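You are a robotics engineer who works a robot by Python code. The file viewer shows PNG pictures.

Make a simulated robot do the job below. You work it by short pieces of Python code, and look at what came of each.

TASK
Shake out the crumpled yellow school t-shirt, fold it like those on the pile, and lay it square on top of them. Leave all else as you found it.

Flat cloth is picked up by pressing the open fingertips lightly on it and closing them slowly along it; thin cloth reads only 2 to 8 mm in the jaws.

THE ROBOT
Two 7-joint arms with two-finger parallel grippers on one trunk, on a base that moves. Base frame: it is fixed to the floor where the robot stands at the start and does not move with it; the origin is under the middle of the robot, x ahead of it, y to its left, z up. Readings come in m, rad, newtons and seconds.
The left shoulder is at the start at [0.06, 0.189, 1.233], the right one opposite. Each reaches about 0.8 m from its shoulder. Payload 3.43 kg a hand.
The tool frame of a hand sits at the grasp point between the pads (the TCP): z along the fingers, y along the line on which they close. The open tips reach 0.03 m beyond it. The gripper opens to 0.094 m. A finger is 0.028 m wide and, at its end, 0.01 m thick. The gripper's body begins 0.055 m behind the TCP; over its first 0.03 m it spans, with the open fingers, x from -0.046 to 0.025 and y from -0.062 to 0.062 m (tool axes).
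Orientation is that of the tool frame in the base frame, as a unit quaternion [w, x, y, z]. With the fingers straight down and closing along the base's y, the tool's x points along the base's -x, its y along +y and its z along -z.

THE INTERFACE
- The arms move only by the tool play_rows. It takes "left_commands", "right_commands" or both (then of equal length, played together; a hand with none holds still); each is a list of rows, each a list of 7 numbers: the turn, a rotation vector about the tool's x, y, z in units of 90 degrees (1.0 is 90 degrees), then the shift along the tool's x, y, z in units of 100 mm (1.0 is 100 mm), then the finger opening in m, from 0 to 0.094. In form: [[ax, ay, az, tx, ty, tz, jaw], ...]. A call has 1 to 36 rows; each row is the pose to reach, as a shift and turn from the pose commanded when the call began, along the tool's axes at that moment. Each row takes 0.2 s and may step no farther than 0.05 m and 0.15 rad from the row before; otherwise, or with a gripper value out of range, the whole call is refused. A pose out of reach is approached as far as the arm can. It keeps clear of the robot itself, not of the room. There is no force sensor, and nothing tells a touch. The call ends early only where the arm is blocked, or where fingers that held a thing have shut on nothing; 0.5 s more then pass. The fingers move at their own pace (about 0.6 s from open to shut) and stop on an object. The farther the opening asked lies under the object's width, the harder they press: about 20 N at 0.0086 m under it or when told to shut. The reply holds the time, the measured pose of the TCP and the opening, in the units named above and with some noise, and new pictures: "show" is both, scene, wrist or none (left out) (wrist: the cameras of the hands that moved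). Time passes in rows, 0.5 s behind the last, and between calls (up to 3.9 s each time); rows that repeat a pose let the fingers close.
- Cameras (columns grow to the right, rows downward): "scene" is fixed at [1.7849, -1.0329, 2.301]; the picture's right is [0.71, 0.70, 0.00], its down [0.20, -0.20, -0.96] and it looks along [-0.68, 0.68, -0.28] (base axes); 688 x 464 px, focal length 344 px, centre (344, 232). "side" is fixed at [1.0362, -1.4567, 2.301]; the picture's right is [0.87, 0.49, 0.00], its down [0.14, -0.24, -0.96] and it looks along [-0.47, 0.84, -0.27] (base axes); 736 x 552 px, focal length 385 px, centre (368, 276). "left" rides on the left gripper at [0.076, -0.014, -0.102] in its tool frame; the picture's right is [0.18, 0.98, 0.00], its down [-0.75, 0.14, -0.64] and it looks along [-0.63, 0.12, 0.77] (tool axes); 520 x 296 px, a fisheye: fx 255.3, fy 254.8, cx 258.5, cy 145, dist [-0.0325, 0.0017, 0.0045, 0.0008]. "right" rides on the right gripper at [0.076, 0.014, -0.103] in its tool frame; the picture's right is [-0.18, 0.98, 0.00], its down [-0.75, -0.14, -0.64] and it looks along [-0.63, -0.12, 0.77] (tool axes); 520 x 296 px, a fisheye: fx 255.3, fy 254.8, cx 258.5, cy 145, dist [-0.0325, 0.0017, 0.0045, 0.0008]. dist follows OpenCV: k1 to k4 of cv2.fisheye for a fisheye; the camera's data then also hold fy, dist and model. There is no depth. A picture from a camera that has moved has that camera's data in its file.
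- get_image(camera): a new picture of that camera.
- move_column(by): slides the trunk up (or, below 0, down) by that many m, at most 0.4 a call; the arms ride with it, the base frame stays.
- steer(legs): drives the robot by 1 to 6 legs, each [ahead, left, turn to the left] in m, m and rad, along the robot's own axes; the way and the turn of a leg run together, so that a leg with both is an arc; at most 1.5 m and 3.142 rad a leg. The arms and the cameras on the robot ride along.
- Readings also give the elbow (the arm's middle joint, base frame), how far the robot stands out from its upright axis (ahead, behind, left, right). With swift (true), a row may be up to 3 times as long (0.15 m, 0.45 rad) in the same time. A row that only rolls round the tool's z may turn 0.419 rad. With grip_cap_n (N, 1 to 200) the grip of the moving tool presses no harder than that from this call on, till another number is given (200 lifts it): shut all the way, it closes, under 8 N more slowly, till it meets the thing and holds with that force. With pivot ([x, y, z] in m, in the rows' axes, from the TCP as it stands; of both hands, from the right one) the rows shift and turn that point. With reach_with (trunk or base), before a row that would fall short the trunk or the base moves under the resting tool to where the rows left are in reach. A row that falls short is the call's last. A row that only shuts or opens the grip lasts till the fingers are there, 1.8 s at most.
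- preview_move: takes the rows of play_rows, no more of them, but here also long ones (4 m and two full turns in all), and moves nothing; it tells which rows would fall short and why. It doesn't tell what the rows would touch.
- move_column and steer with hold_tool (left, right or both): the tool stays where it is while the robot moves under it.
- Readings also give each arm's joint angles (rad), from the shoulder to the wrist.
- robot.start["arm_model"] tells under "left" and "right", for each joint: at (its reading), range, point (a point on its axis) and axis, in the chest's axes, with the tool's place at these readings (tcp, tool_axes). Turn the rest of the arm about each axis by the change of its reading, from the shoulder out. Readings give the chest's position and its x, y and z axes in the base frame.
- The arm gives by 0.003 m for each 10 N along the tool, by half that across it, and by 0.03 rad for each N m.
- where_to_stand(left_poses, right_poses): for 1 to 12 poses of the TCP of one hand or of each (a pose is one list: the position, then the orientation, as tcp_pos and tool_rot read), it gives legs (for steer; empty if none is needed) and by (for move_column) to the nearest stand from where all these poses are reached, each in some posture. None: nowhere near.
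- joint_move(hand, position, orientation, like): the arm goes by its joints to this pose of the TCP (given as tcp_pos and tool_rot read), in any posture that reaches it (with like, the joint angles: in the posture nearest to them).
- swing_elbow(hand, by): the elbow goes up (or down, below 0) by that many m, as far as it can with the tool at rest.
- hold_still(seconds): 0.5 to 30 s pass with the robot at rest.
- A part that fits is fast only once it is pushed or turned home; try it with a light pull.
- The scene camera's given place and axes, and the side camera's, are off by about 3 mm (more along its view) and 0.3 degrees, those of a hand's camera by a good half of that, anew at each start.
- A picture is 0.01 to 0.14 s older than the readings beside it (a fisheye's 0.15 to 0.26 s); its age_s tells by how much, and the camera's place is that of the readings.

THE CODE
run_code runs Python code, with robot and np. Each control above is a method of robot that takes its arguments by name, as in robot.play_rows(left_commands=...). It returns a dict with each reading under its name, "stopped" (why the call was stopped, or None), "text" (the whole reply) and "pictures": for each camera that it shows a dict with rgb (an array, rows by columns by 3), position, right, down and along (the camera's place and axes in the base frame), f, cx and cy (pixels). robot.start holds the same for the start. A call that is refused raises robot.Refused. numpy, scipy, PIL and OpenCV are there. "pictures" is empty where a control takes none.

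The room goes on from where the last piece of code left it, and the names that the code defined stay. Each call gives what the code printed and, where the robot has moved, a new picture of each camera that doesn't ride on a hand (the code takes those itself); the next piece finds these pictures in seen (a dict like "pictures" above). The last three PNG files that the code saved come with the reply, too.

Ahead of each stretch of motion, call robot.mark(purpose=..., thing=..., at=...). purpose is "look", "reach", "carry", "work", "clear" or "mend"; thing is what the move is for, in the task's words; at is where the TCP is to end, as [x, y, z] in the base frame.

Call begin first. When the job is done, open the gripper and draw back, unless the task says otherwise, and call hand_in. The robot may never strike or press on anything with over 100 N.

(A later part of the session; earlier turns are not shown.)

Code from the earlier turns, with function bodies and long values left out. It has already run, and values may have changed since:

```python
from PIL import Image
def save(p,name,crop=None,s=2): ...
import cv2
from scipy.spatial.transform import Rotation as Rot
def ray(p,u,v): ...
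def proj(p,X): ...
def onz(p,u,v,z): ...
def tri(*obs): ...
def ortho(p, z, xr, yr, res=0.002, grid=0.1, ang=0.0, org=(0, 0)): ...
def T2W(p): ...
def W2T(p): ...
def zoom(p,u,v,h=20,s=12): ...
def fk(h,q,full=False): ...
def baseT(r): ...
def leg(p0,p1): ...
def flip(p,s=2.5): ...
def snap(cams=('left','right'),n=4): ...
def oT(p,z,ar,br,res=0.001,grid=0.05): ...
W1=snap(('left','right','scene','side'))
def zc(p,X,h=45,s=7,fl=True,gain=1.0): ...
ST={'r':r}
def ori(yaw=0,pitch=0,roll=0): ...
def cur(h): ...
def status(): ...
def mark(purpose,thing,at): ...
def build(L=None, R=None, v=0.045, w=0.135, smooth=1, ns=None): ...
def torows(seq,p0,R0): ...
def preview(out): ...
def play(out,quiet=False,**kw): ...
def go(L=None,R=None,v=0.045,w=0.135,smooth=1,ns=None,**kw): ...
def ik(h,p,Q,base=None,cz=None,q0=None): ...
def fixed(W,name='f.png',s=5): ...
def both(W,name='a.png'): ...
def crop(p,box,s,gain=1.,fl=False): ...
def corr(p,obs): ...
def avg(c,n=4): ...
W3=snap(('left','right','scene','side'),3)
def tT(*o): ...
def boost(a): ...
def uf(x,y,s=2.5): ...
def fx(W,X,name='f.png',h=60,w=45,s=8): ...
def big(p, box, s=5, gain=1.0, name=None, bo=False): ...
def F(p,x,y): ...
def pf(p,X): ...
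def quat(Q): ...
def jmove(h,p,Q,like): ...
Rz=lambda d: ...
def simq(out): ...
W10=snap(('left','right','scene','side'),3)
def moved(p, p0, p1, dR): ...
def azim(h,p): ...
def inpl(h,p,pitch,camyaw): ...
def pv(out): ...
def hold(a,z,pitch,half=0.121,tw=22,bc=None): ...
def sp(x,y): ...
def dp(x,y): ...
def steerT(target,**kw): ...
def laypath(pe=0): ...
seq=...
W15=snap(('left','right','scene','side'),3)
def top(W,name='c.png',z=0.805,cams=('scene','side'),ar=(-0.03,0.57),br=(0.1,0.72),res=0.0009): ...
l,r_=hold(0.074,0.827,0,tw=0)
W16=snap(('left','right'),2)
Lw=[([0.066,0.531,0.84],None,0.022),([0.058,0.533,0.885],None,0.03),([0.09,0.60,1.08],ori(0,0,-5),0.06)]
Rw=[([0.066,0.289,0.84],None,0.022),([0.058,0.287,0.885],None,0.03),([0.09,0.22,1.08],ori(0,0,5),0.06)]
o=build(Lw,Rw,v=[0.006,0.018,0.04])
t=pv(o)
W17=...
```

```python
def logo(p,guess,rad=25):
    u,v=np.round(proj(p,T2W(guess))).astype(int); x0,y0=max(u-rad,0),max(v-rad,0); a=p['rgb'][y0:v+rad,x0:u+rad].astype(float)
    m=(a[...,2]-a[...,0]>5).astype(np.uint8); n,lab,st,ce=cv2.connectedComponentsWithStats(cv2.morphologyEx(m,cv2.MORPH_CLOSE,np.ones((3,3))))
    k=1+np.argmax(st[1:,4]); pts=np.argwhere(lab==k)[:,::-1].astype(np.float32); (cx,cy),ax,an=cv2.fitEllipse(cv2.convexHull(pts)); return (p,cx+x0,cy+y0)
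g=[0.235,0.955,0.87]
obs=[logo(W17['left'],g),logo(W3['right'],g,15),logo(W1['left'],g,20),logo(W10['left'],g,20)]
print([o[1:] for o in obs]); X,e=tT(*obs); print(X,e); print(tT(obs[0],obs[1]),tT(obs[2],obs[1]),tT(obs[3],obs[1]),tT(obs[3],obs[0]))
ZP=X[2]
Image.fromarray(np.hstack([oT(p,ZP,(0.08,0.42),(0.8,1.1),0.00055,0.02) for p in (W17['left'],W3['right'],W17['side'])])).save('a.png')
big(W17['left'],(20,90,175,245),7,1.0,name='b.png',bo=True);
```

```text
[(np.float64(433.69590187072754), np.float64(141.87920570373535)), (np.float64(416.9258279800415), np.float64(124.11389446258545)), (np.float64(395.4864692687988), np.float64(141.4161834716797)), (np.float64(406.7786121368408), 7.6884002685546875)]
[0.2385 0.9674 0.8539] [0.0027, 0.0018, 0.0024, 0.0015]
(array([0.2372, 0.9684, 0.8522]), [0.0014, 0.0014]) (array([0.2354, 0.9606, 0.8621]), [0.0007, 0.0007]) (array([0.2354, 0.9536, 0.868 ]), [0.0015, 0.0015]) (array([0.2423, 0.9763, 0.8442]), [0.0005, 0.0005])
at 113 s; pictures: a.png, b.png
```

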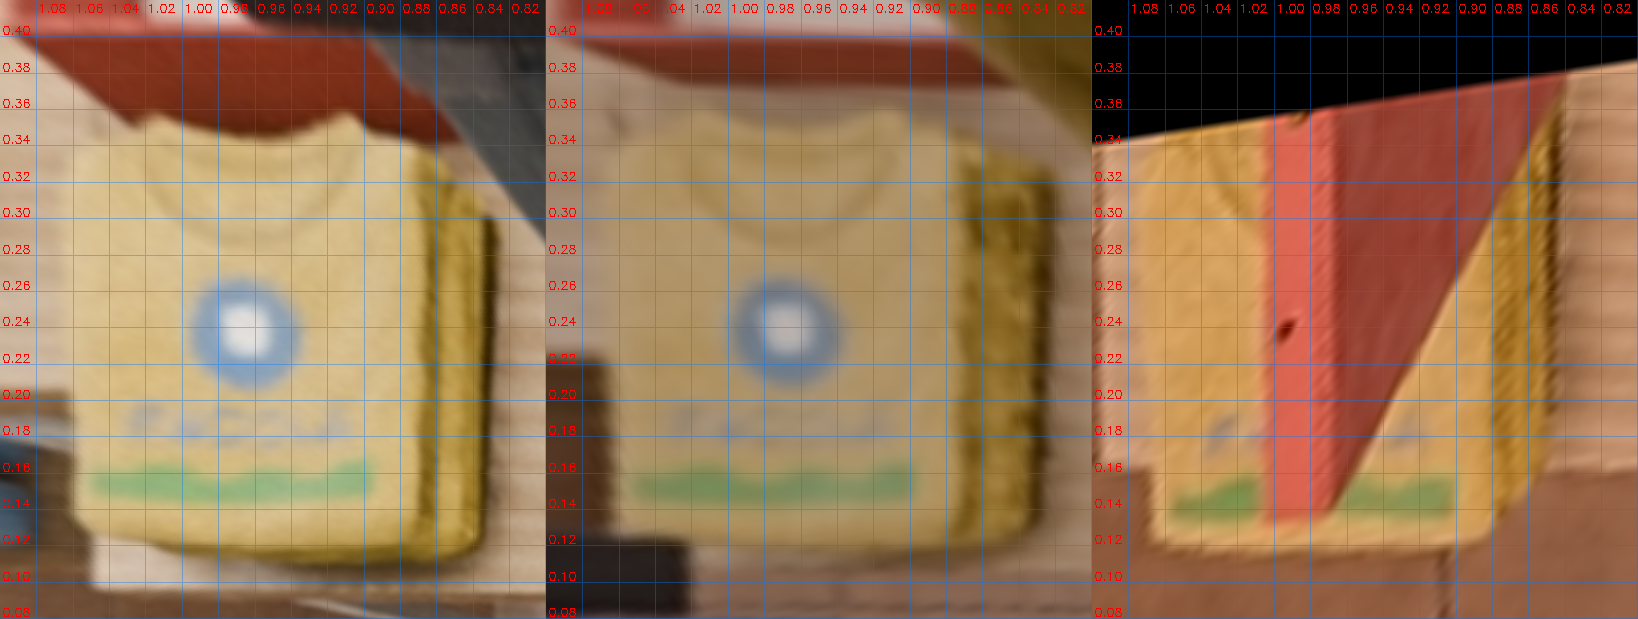

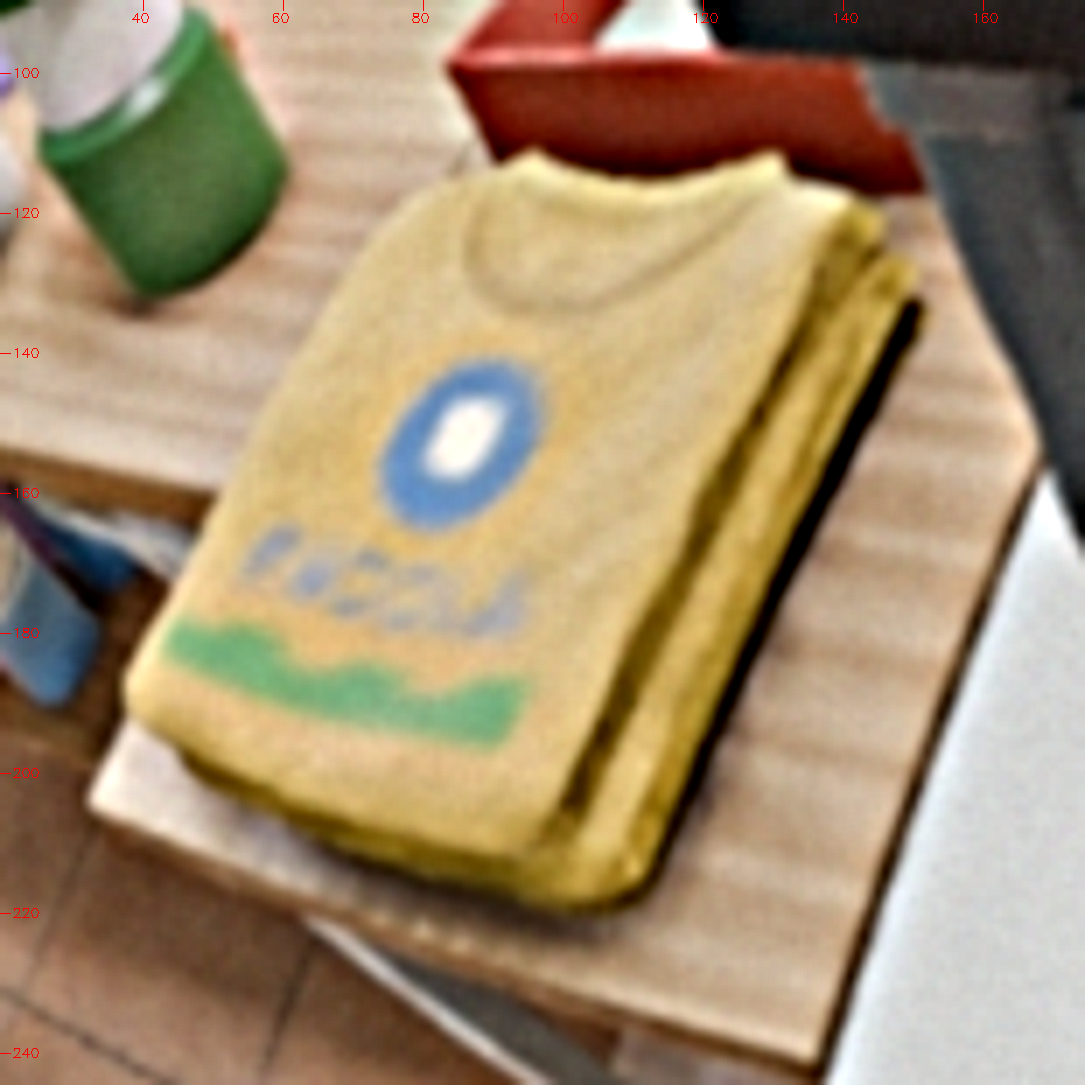

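```python
def side(tb,pa=0,roll=0):
    # fingers lean toward +b by tb degrees (about the a axis), after leaning toward +a by pa
    return Rot.from_euler('x',tb,degrees=True)*ori(0,pa,roll)
print(side(40).as_matrix()[:,2])
q0=np.array([0,0.9,0.5,1.6,0,0.3,0])
for cz in (1.22,1.15,1.10):
    print(cz)
    for p,Q in (([0.14,0.6,0.83],side(0)),([0.14,0.44,0.84],side(40)),([0.47,0.565,0.83],side(0,12)),([0.47,0.47,0.84],side(35,15)),([0.09,0.6,1.075],side(0))):
        q,e=ik('left',p,Q,cz=cz,q0=q0); print('  ',p,q.round(2),round(e,4))
```

```text
[ 0.      0.6428 -0.766 ]
1.22
   [0.14, 0.6, 0.83] [ 0.01  0.81  0.69  1.79 -0.   -0.15  0.  ] 0.0
   [0.14, 0.44, 0.84] [-0.82  1.22  0.26  1.46 -0.62  0.85  1.39] 0.0
   [0.47, 0.565, 0.83] [-0.06  1.74 -0.08  0.48 -0.02  0.8   0.07] 0.0
   [0.47, 0.47, 0.84] [-0.4   1.83 -0.21  0.56 -0.79  0.94  0.75] 0.0347
   [0.09, 0.6, 1.075] [ 0.01  0.09  0.21  2.49  0.    0.36 -0.  ] 0.0
1.15
   [0.14, 0.6, 0.83] [ 0.01  0.56  0.67  1.95 -0.01 -0.03  0.01] 0.0
   [0.14, 0.44, 0.84] [-0.82  1.    0.27  1.62 -0.59  0.9   1.35] 0.0
   [0.47, 0.565, 0.83] [-0.06  1.41  0.06  0.72 -0.02  0.74  0.07] 0.0
   [0.47, 0.47, 0.84] [-0.4   1.62 -0.21  0.8  -0.79  0.94  0.76] 0.0291
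   [0.09, 0.6, 1.075] [ 0.01 -0.03  0.    2.5   0.    0.68 -0.  ] 0.0
1.1
   [0.14, 0.6, 0.83] [ 0.01  0.44  0.56  2.09  0.    0.06 -0.01] 0.0
   [0.14, 0.44, 0.84] [-0.82  1.08 -0.16  1.94 -0.58  0.93  1.32] 0.0
   [0.47, 0.565, 0.83] [-0.06  1.29  0.02  0.85 -0.02  0.77  0.07] 0.0
   [0.47, 0.47, 0.84] [-0.4   1.47 -0.21  0.94 -0.79  0.94  0.75] 0.0297
   [0.09, 0.6, 1.075] [ 0.01 -0.09 -0.12  2.45  0.    0.9  -0.  ] 0.0
at 113 s; pictures: none, as the robot has not moved
```

```python
CMD={}
_cur=cur; USECMD={'on':False}
def cur(h):
    return CMD[h] if (USECMD['on'] and h in CMD) else _cur(h)
_play=play
def play(out,quiet=False,**kw):
    r=_play(out,True,**kw)
    for h,s in out.items(): CMD[h]=(np.array(s[-1][0]),s[-1][1])
    if r['stopped']: CMD.clear()
    USECMD['on']=True
    if not quiet: status()
    return r
def status():
    r=ST['r']; print('t',r['t'],'stopped',r['stopped'],'base',baseT(r),'chest z',r['chest position'][2])
    for h in ('left','right'):
        p,R=_cur(h); M=R.as_matrix(); print(' ',h,p,'cmd',CMD[h][0] if h in CMD else None,'z',M[:,2].round(2),'y',M[:,1].round(2),'w',r[h+'_width'],'q',np.round(r[h+'_joint angles'],2))
def column(by,**kw):
    r=robot.move_column(by=by,**kw); ST['r']=r; CMD.clear(); status(); return r
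def steerT(target,**kw):
    r=robot.steer(legs=[leg(baseT(ST['r']),target)],**kw); ST['r']=r; CMD.clear(); status(); return r
mark('reach','sleeves of the t-shirt',[0.15,0.597,0.829])
column(-0.16)
Lw=[([0.15,0.597,0.865],ori(),0.046),([0.15,0.597,0.829],),(None,None,0.0),(None,None,0.0)]
Rw=[([0.168,0.207,0.865],ori(),0.05),([0.168,0.207,0.8285],),(None,None,0.0),(None,None,0.0)]
o=build(Lw,Rw,v=[0.03,0.012,.04,.04],ns=[0,0,8,1]); t=pv(o); print(t)
if 'every row is in reach' in t:
    play(o); W18=snap(('left','right','scene','side'),2); both(W18); top(W18)
```

```text
t 115.2 stopped None base [-0.1937  0.4116 -0.0057] chest z 1.2616
  left [0.0894 0.5998 0.9152] cmd None z [-0.01 -0.   -1.  ] y [ 0.08  1.   -0.  ] w 0.06 q [ 0.01  0.77  0.51  2.17 -0.01 -0.3  -0.08]
  right [0.089  0.2197 0.9173] cmd None z [-0.01  0.   -1.  ] y [-0.08  1.    0.  ] w 0.0596 q [ 0.01  0.69  0.61  2.1  -0.01 -0.26 -0.09]
every row is in reach
t 124.1 stopped None base [-0.1937  0.4116 -0.0057] chest z 1.2616
  left [0.15   0.5969 0.8317] cmd [0.15  0.597 0.829] z [ 0. -0. -1.] y [ 0.  1. -0.] w 0.0072 q [-0.    1.08  0.45  1.79 -0.02 -0.18  0.02]
  right [0.1686 0.2071 0.8302] cmd [0.168  0.207  0.8285] z [-0. -0. -1.] y [-0.  1. -0.] w 0.0032 q [ 0.04  1.03  0.54  1.66  0.02 -0.08 -0.06]
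at 124 s; pictures: scene, side, a.png, c.png
```

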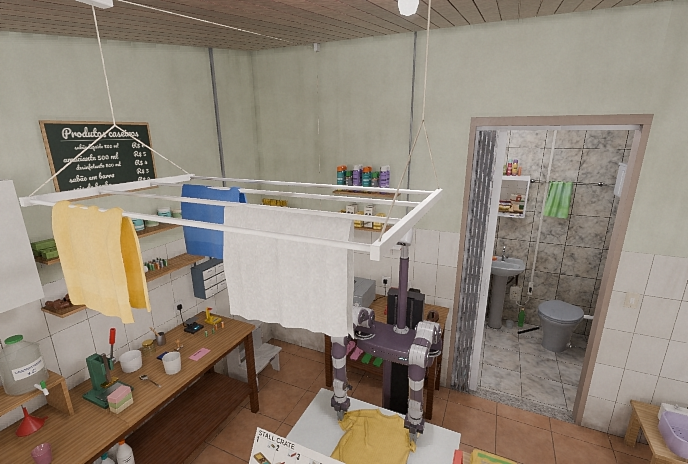

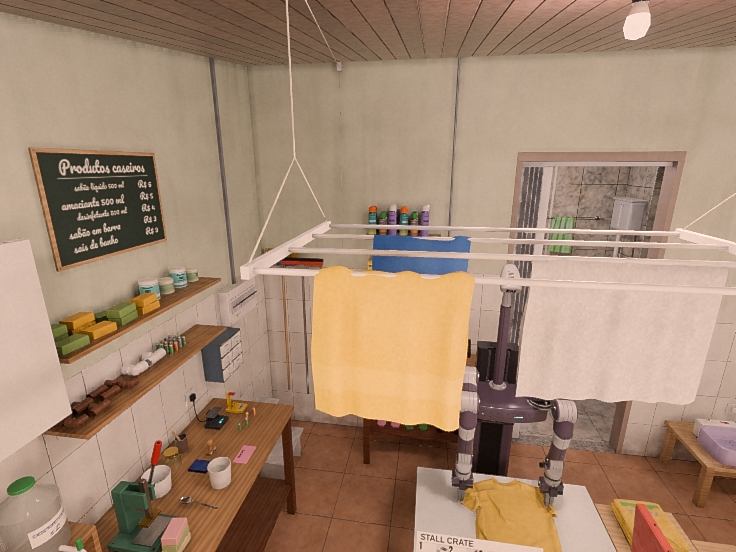

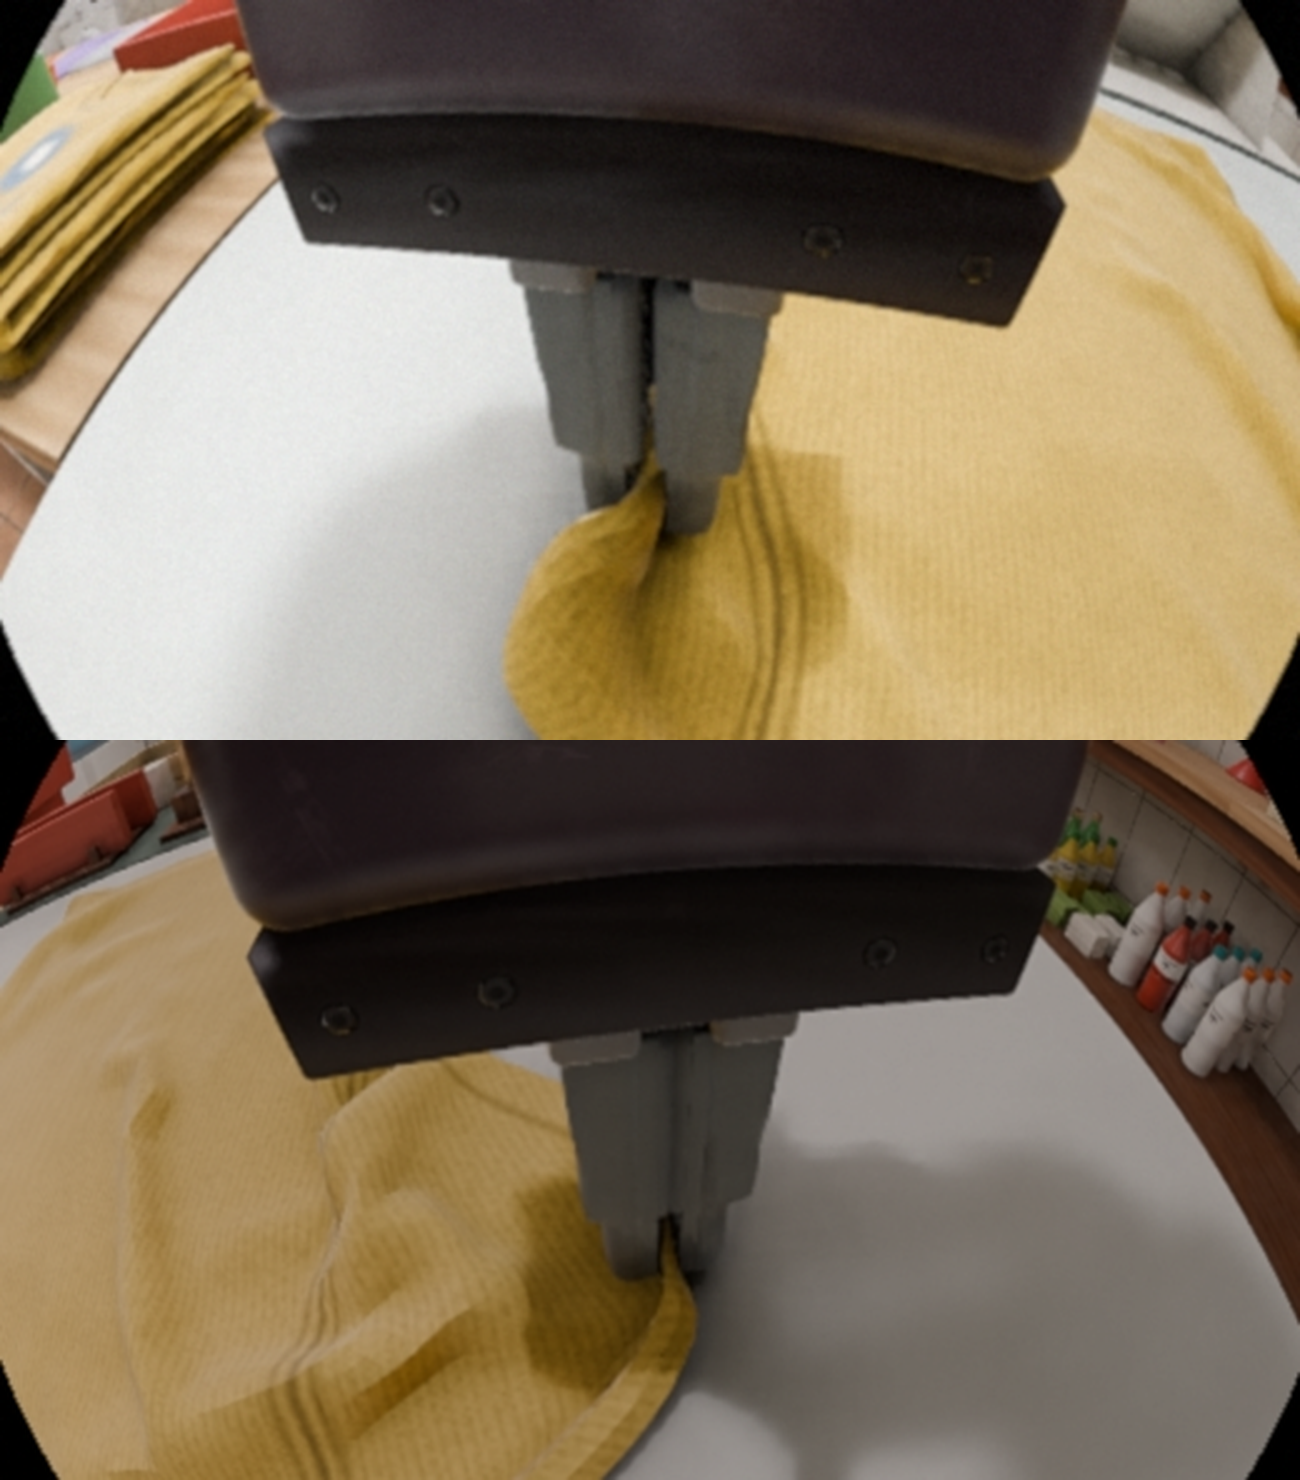

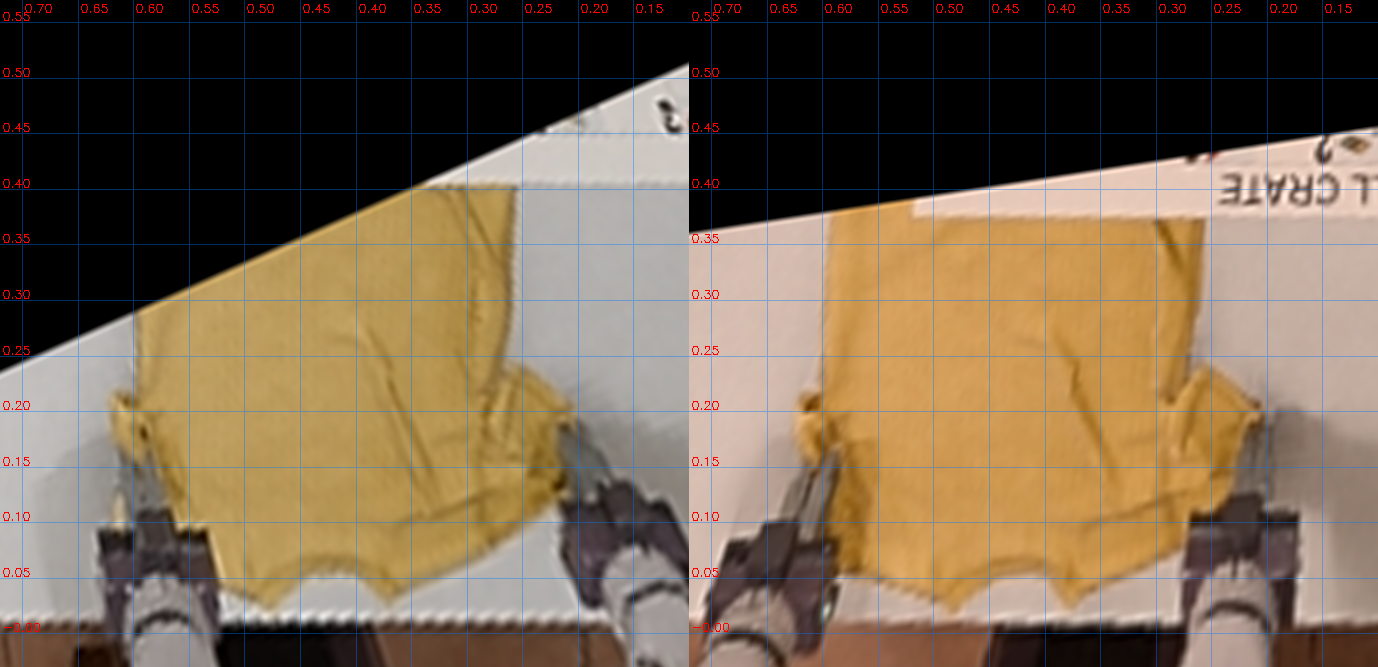

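```python
def arc(p0,p1,h,n=12,Q0=None,Q1=None):
    p0,p1=np.array(p0,float),np.array(p1,float); out=[]
    for s in np.arange(1,n+1)/n:
        u=(1-np.cos(np.pi*s))/2; p=p0+(p1-p0)*u; p[2]+=h*np.sin(np.pi*s)
        Q=None if Q0 is None else Q0*Rot.from_rotvec((Q0.inv()*Q1).as_rotvec()*s)
        out.append((p,Q))
    return out
top(W18,'b.png',cams=('left','right'))
mark('work','fold the left side of the t-shirt',[0.15,0.468,0.845])
o=build(L=arc([0.15,0.597,0.831],[0.15,0.468,0.845],0.045,11),smooth=0); t=pv(o); print(t)
if 'every row is in reach' in t:
    play(o); W19=snap(('left','right','scene','side'),2); both(W19); top(W19,z=0.81)
```

```text
every row is in reach
t 127.4 stopped None base [-0.1937  0.4116 -0.0057] chest z 1.2616
  left [0.1507 0.4684 0.8471] cmd [0.15  0.468 0.845] z [-0.  0. -1.] y [0. 1. 0.] w 0.004 q [-0.43  1.03  0.44  1.74  0.04 -0.06  0.39]
  right [0.1687 0.2072 0.8302] cmd [0.168  0.207  0.8285] z [-0.  0. -1.] y [-0.  1.  0.] w 0.0032 q [ 0.04  1.03  0.54  1.66  0.01 -0.09 -0.06]
at 128 s; pictures: scene, side, b.png, a.png, c.png
```

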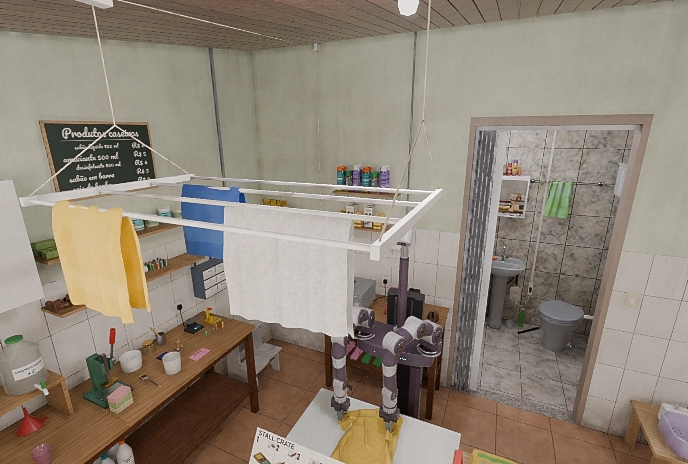

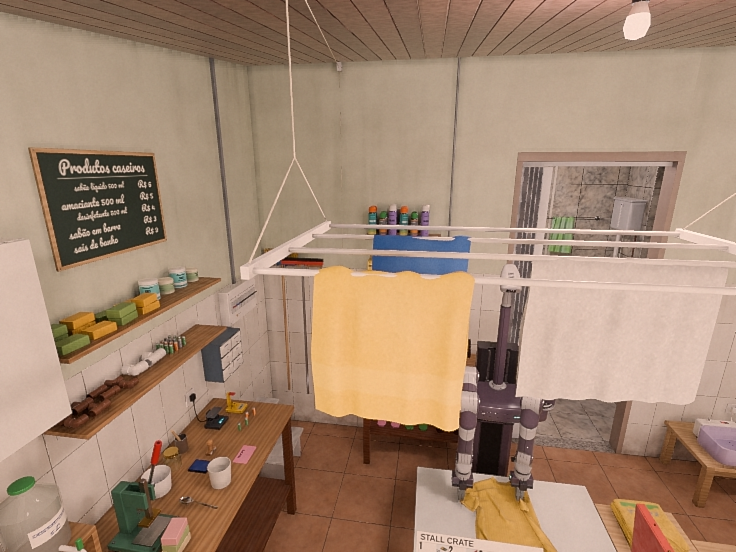

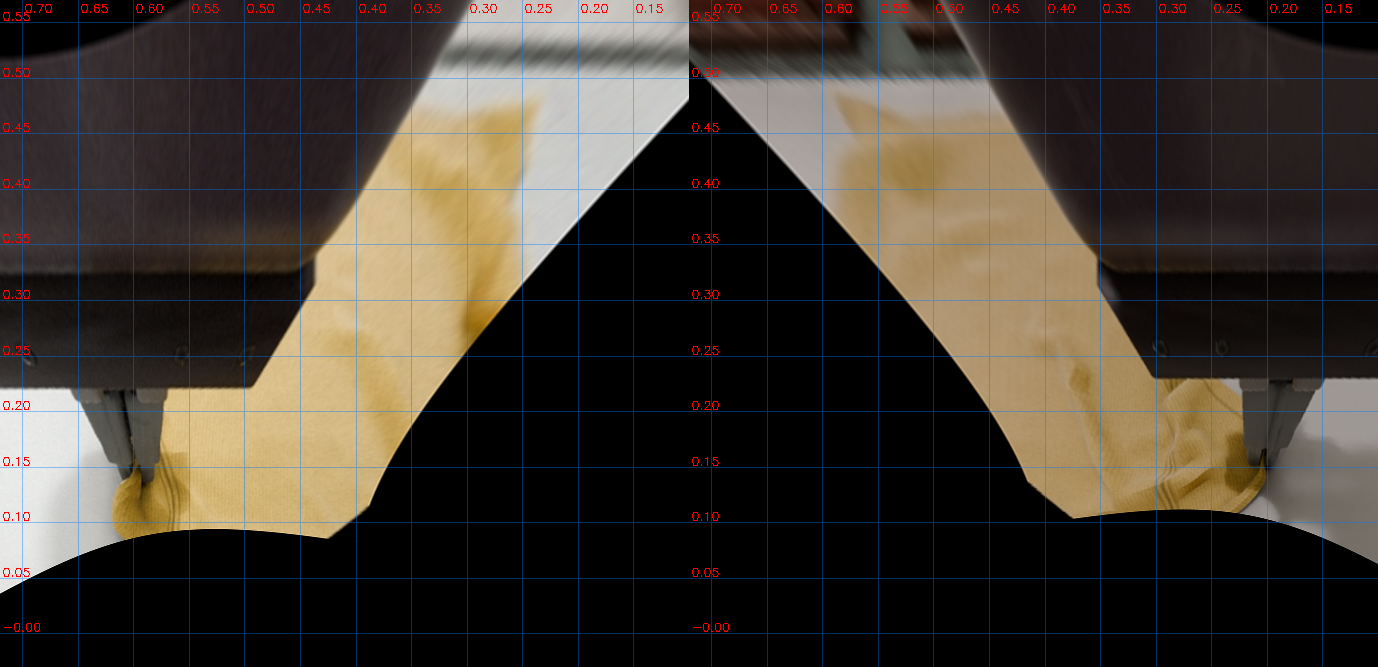

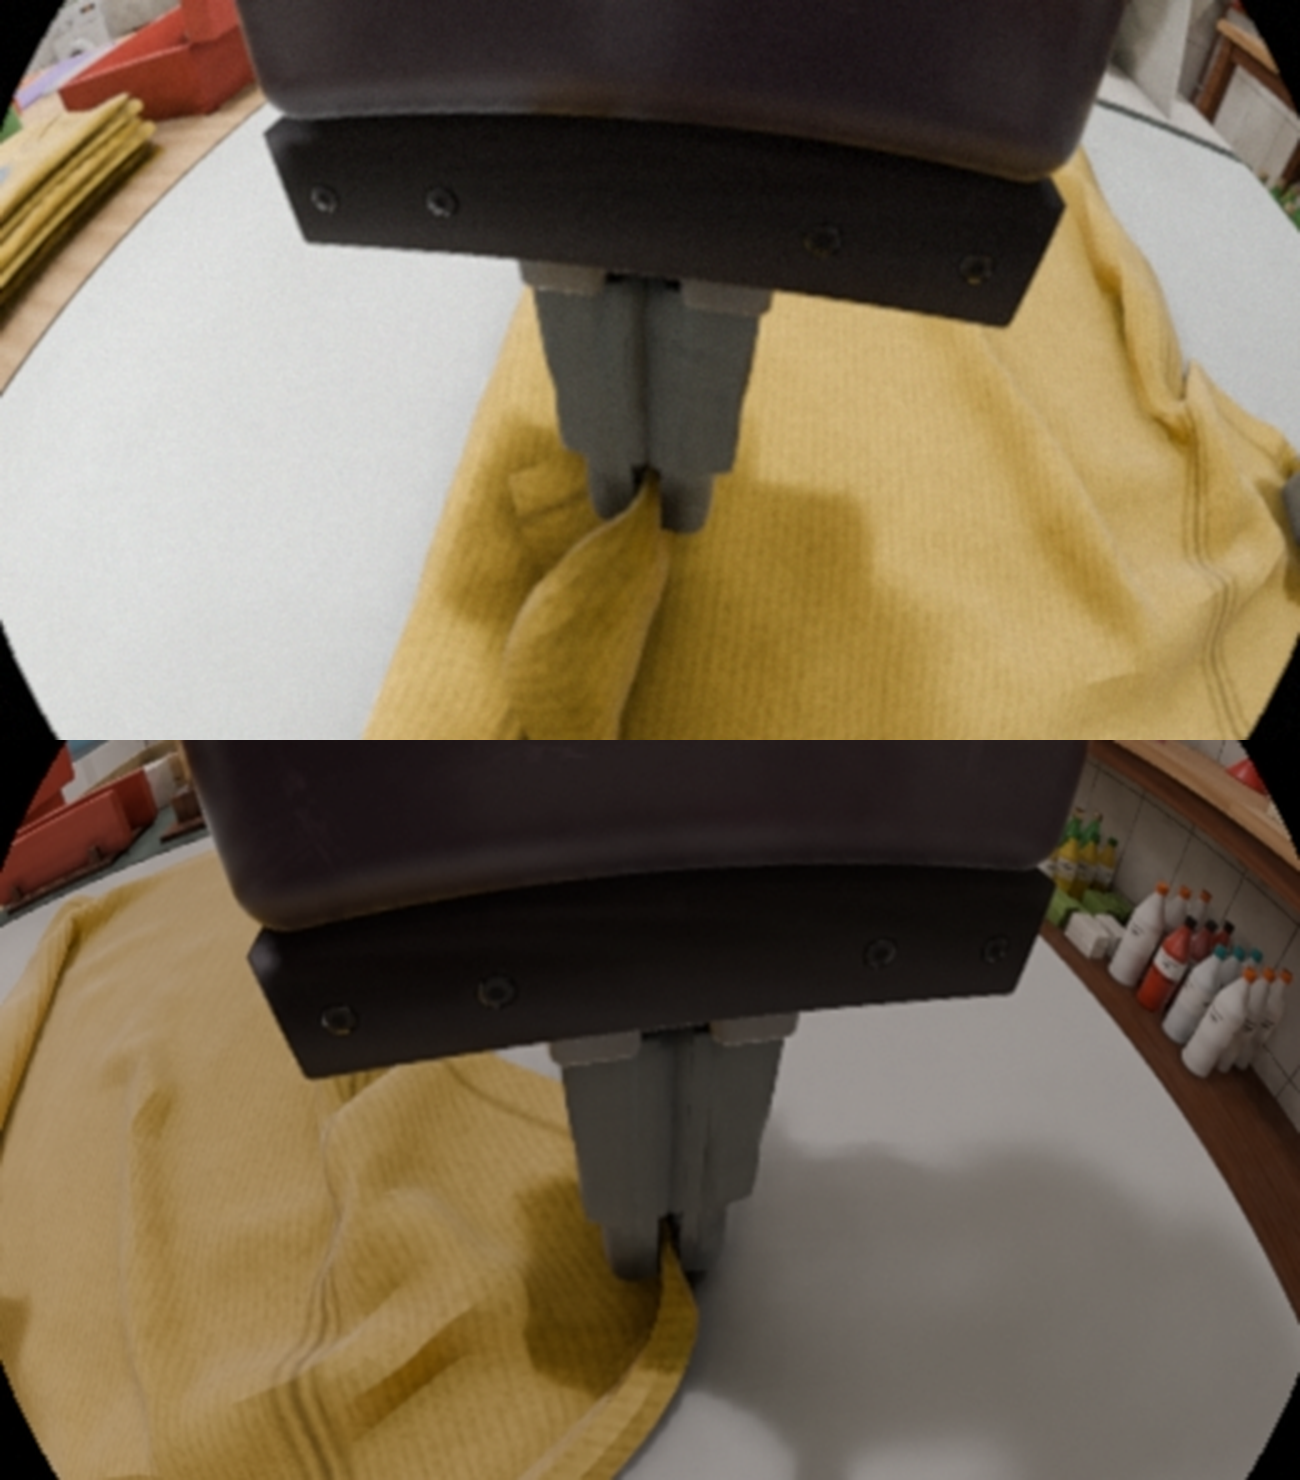

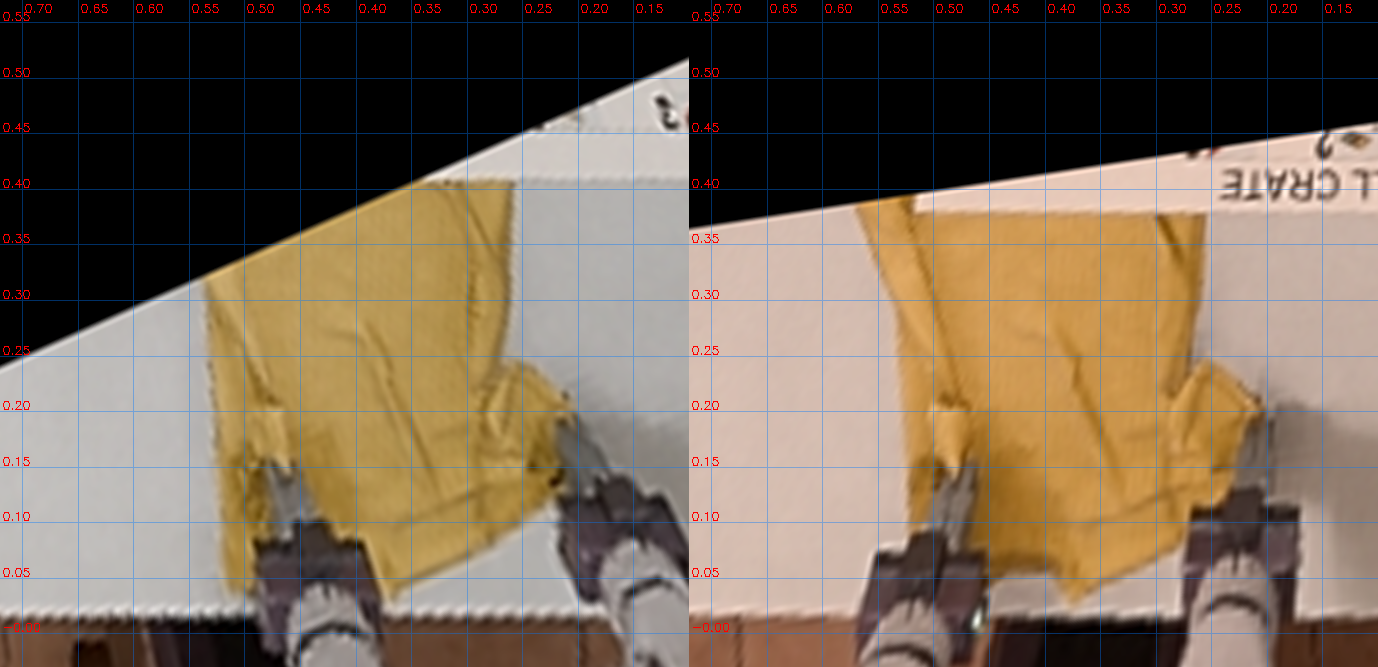

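```python
mark('clear','left sleeve of the t-shirt',[0.33,0.60,0.96])
o=build(L=[([0.15,0.462,0.85],None,0.02),([0.15,0.452,0.875],None,0.03),([0.18,0.47,0.93],None,0.04),([0.32,0.60,0.97],None,0.05)],v=[0.004,0.012,0.03,0.04]); t=pv(o); print(t)
if 'every row is in reach' in t:
    play(o); W20=snap(('left','right','scene','side'),2); both(W20); top(W20,z=0.81); top(W20,'b.png',cams=('left','right'))
```

```text
every row is in reach
t 130.8 stopped None base [-0.1937  0.4116 -0.0057] chest z 1.2616
  left [0.3205 0.6004 0.9723] cmd [0.32 0.6  0.97] z [-0.    0.01 -1.  ] y [0.   1.   0.01] w 0.0512 q [ 0.    0.96  0.15  1.5  -0.01  0.54  0.  ]
  right [0.1687 0.2074 0.8302] cmd [0.168  0.207  0.8285] z [-0. -0. -1.] y [-0.  1. -0.] w 0.0032 q [ 0.04  1.03  0.55  1.66  0.01 -0.09 -0.06]
at 131 s; pictures: scene, side, a.png, c.png, b.png
```

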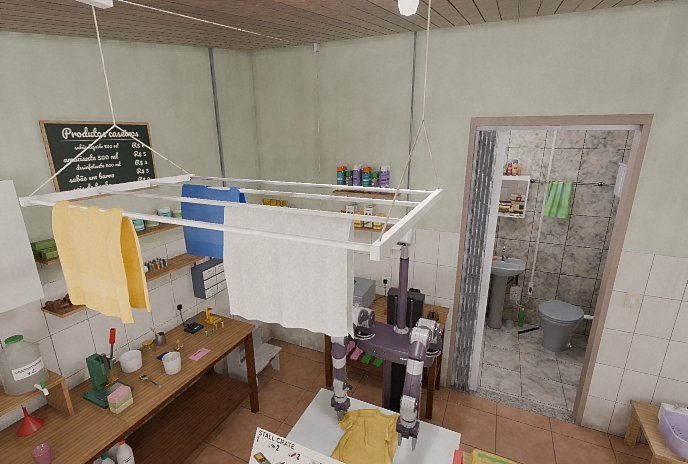

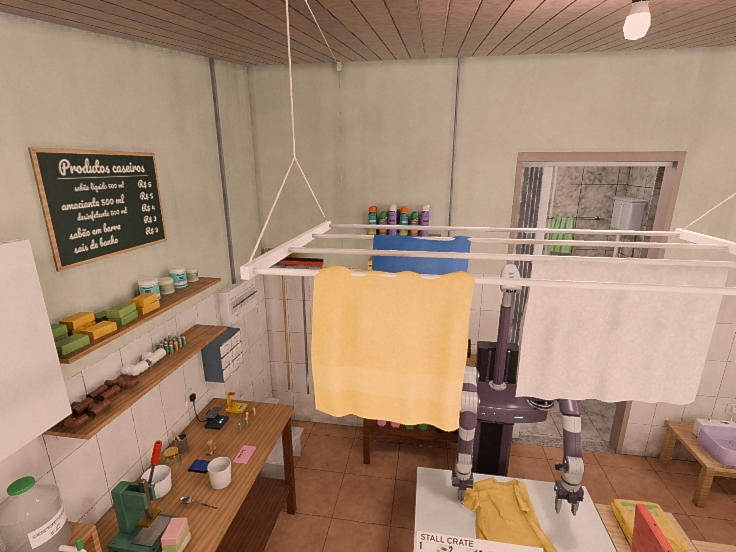

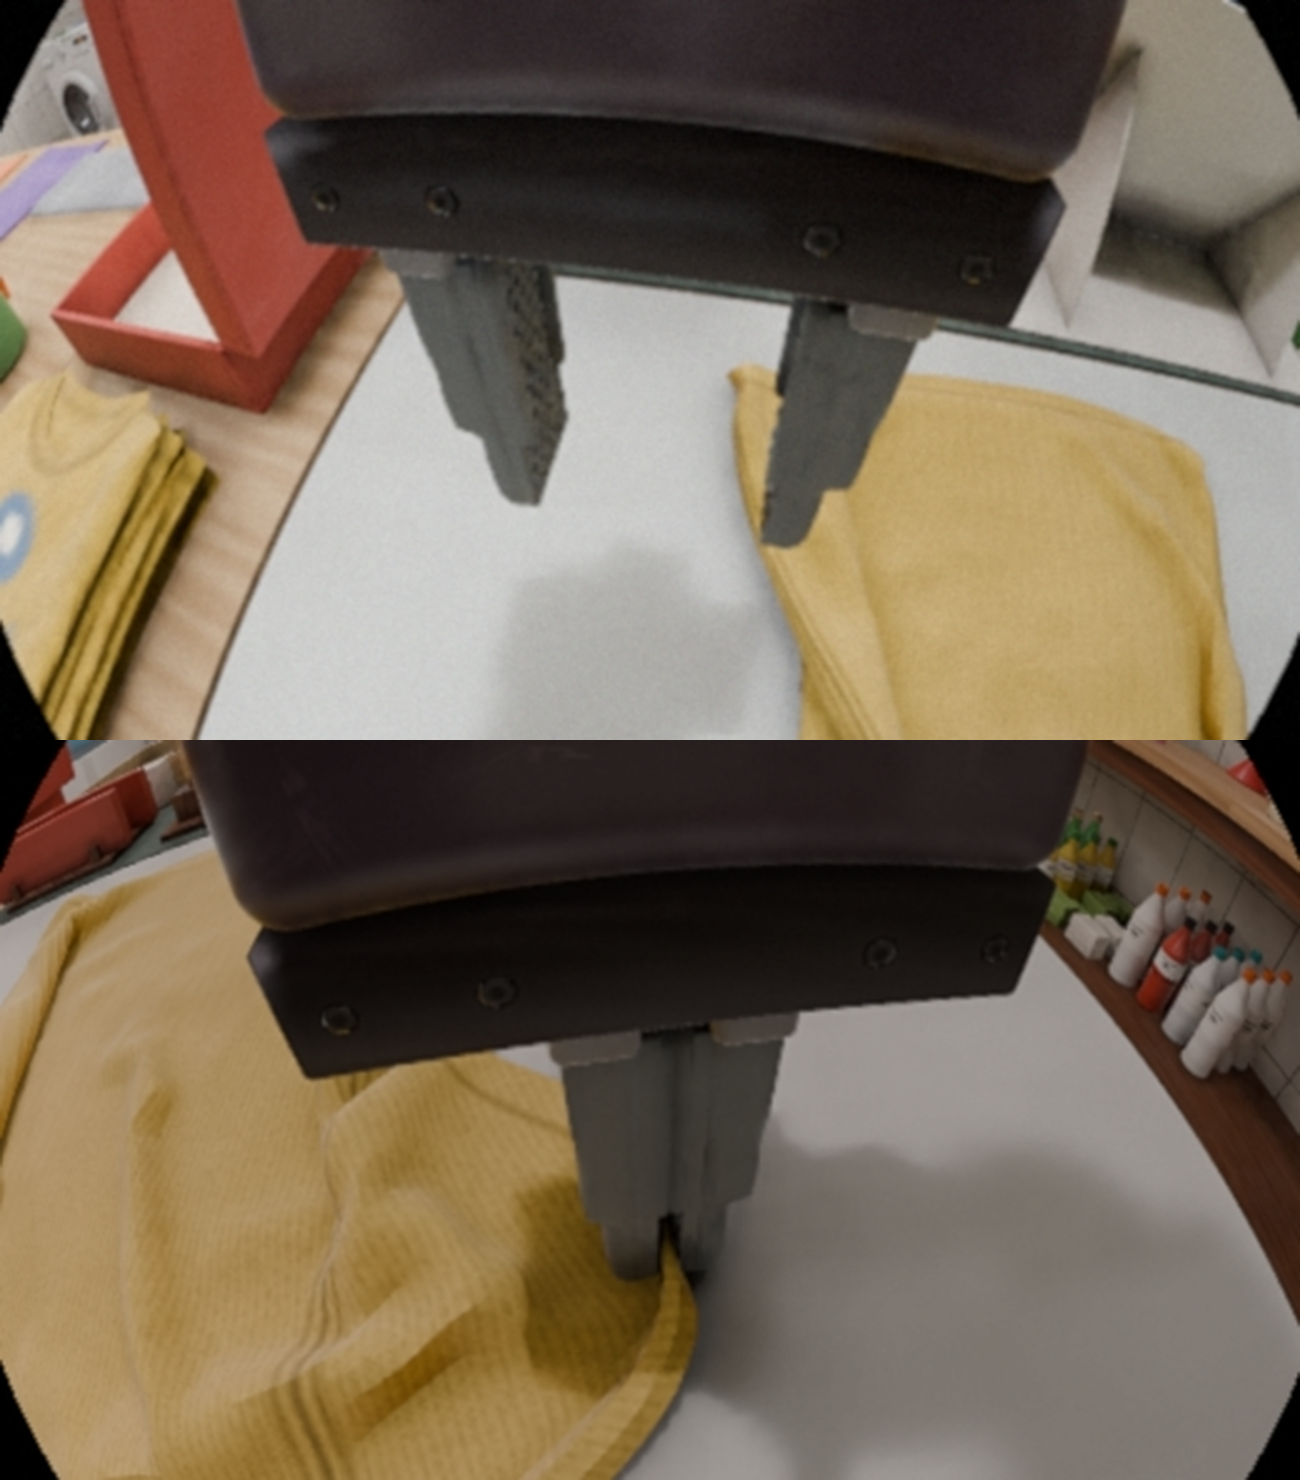

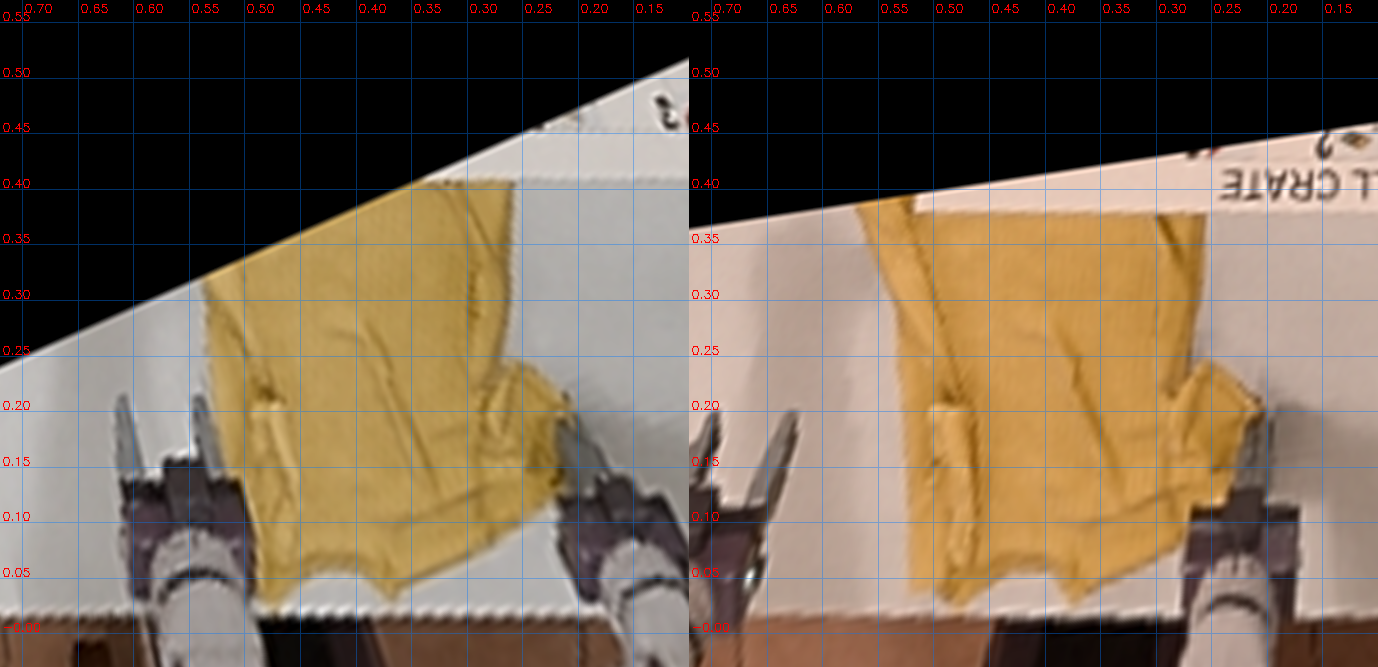

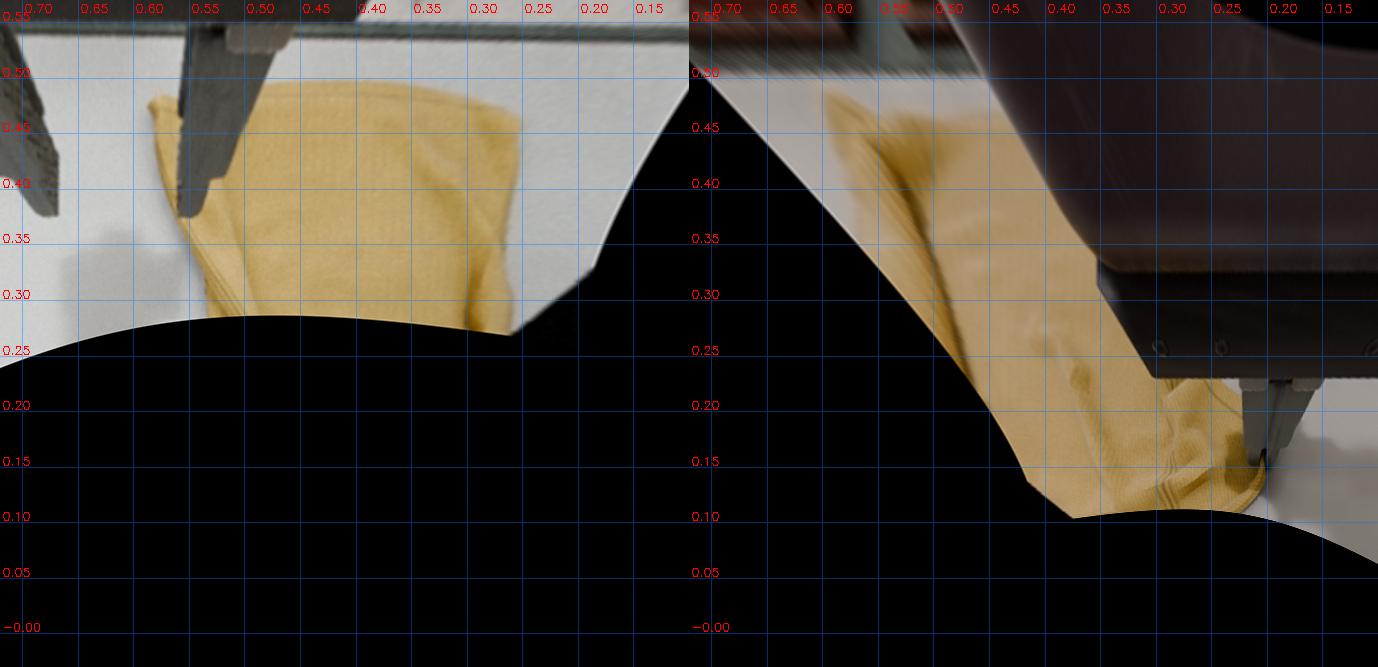

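```python
W20=snap(('scene','side'),6)
fx(W20,[0.15,0.45,0.82],h=28,w=32,s=11)
Image.fromarray(np.vstack([np.hstack([oT(W20[c],z,(0.0,0.3),(0.38,0.6),0.0007,0.05) for z in (0.81,0.825,0.84)]) for c in ('scene','side')])).save('b.png')
```

```text
scene crop origin 353 400 scale 11
side crop origin 482 469 scale 11
at 131 s; pictures: f.png, b.png
```

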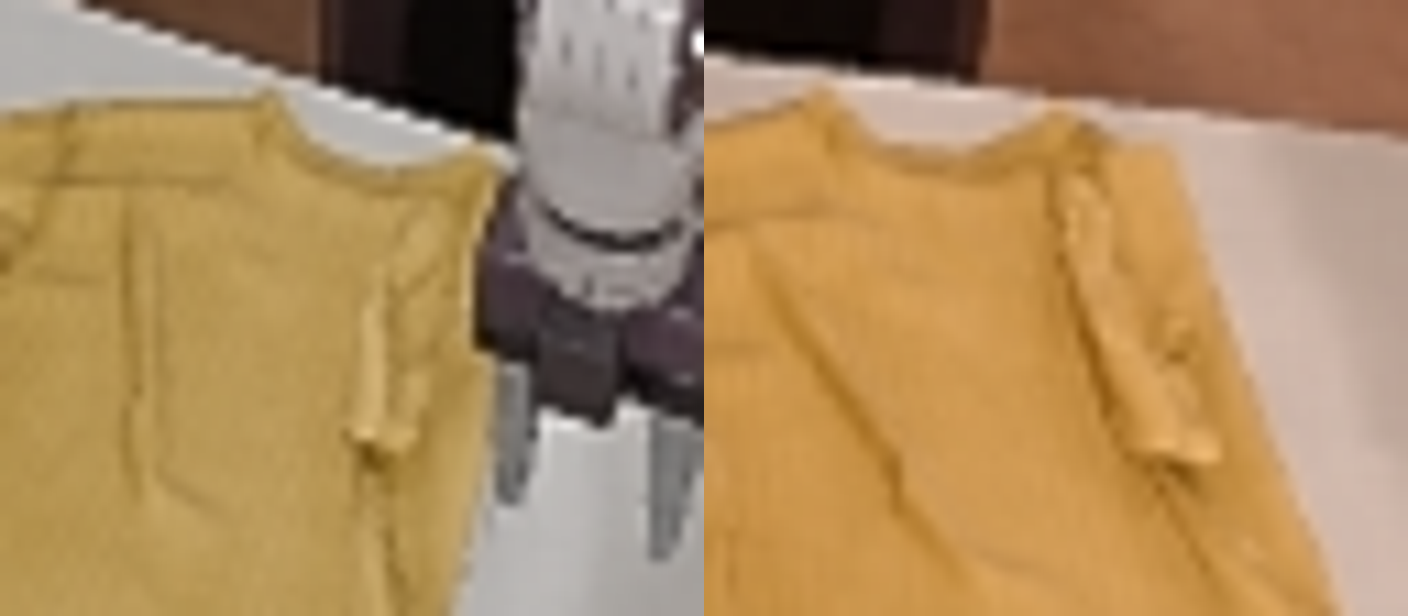

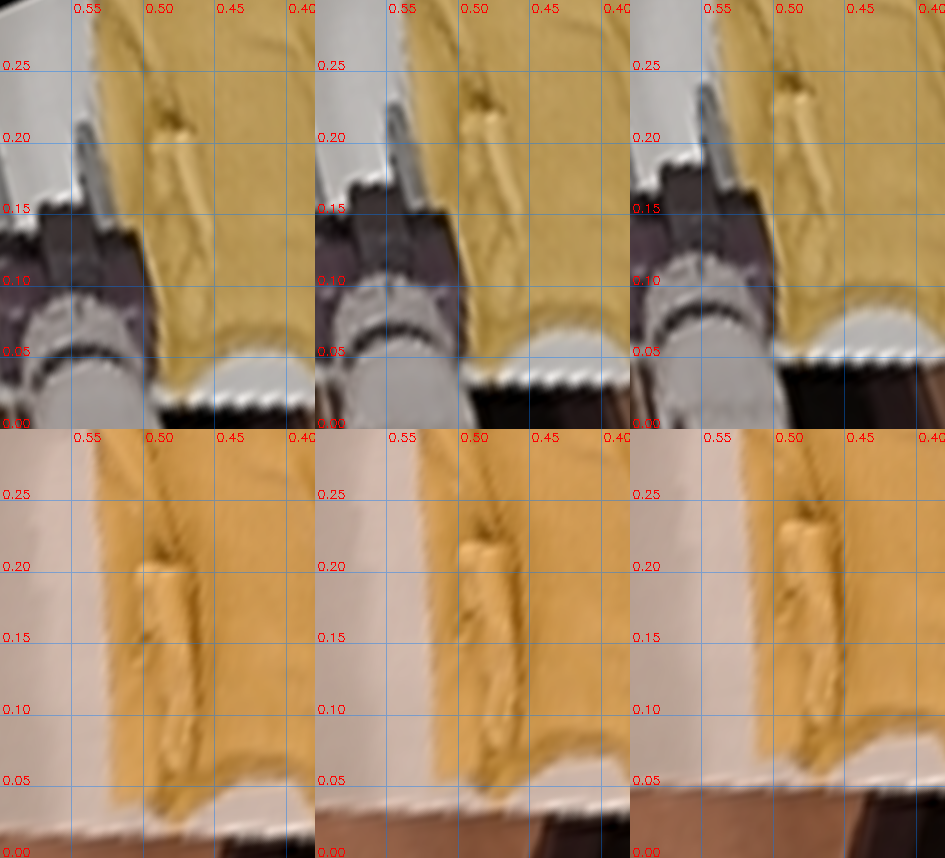

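```python
mark('work','smooth the left sleeve flat on the back',[0.15,0.385,0.846])
o=build(L=[([0.17,0.525,0.90],None,0.0),([0.15,0.510,0.849],),([0.15,0.45,0.848],),([0.15,0.385,0.845],),([0.17,0.385,0.90],),([0.32,0.58,0.97],None,0.05)],v=[0.04,0.017,0.015,0.017,0.03,0.042]); t=pv(o); print(t)
if 'every row is in reach' in t:
    play(o); W21=snap(('left','right','scene','side'),4); top(W21,z=0.81); fx(W21,[0.15,0.45,0.82],h=28,w=32,s=11); both(W21)
```

```text
every row is in reach
t 136.8 stopped None base [-0.1937  0.4116 -0.0057] chest z 1.2616
  left [0.3208 0.58   0.972 ] cmd [0.32 0.58 0.97] z [ 0.  0. -1.] y [0.01 1.   0.  ] w 0.0496 q [-0.04  0.97  0.12  1.52 -0.    0.53  0.04]
  right [0.1688 0.2074 0.8302] cmd [0.168  0.207  0.8285] z [-0. -0. -1.] y [-0.  1. -0.] w 0.0032 q [ 0.04  1.03  0.55  1.66  0.01 -0.09 -0.06]
scene crop origin 353 400 scale 11
side crop origin 482 469 scale 11
at 137 s; pictures: scene, side, c.png, f.png, a.png
```

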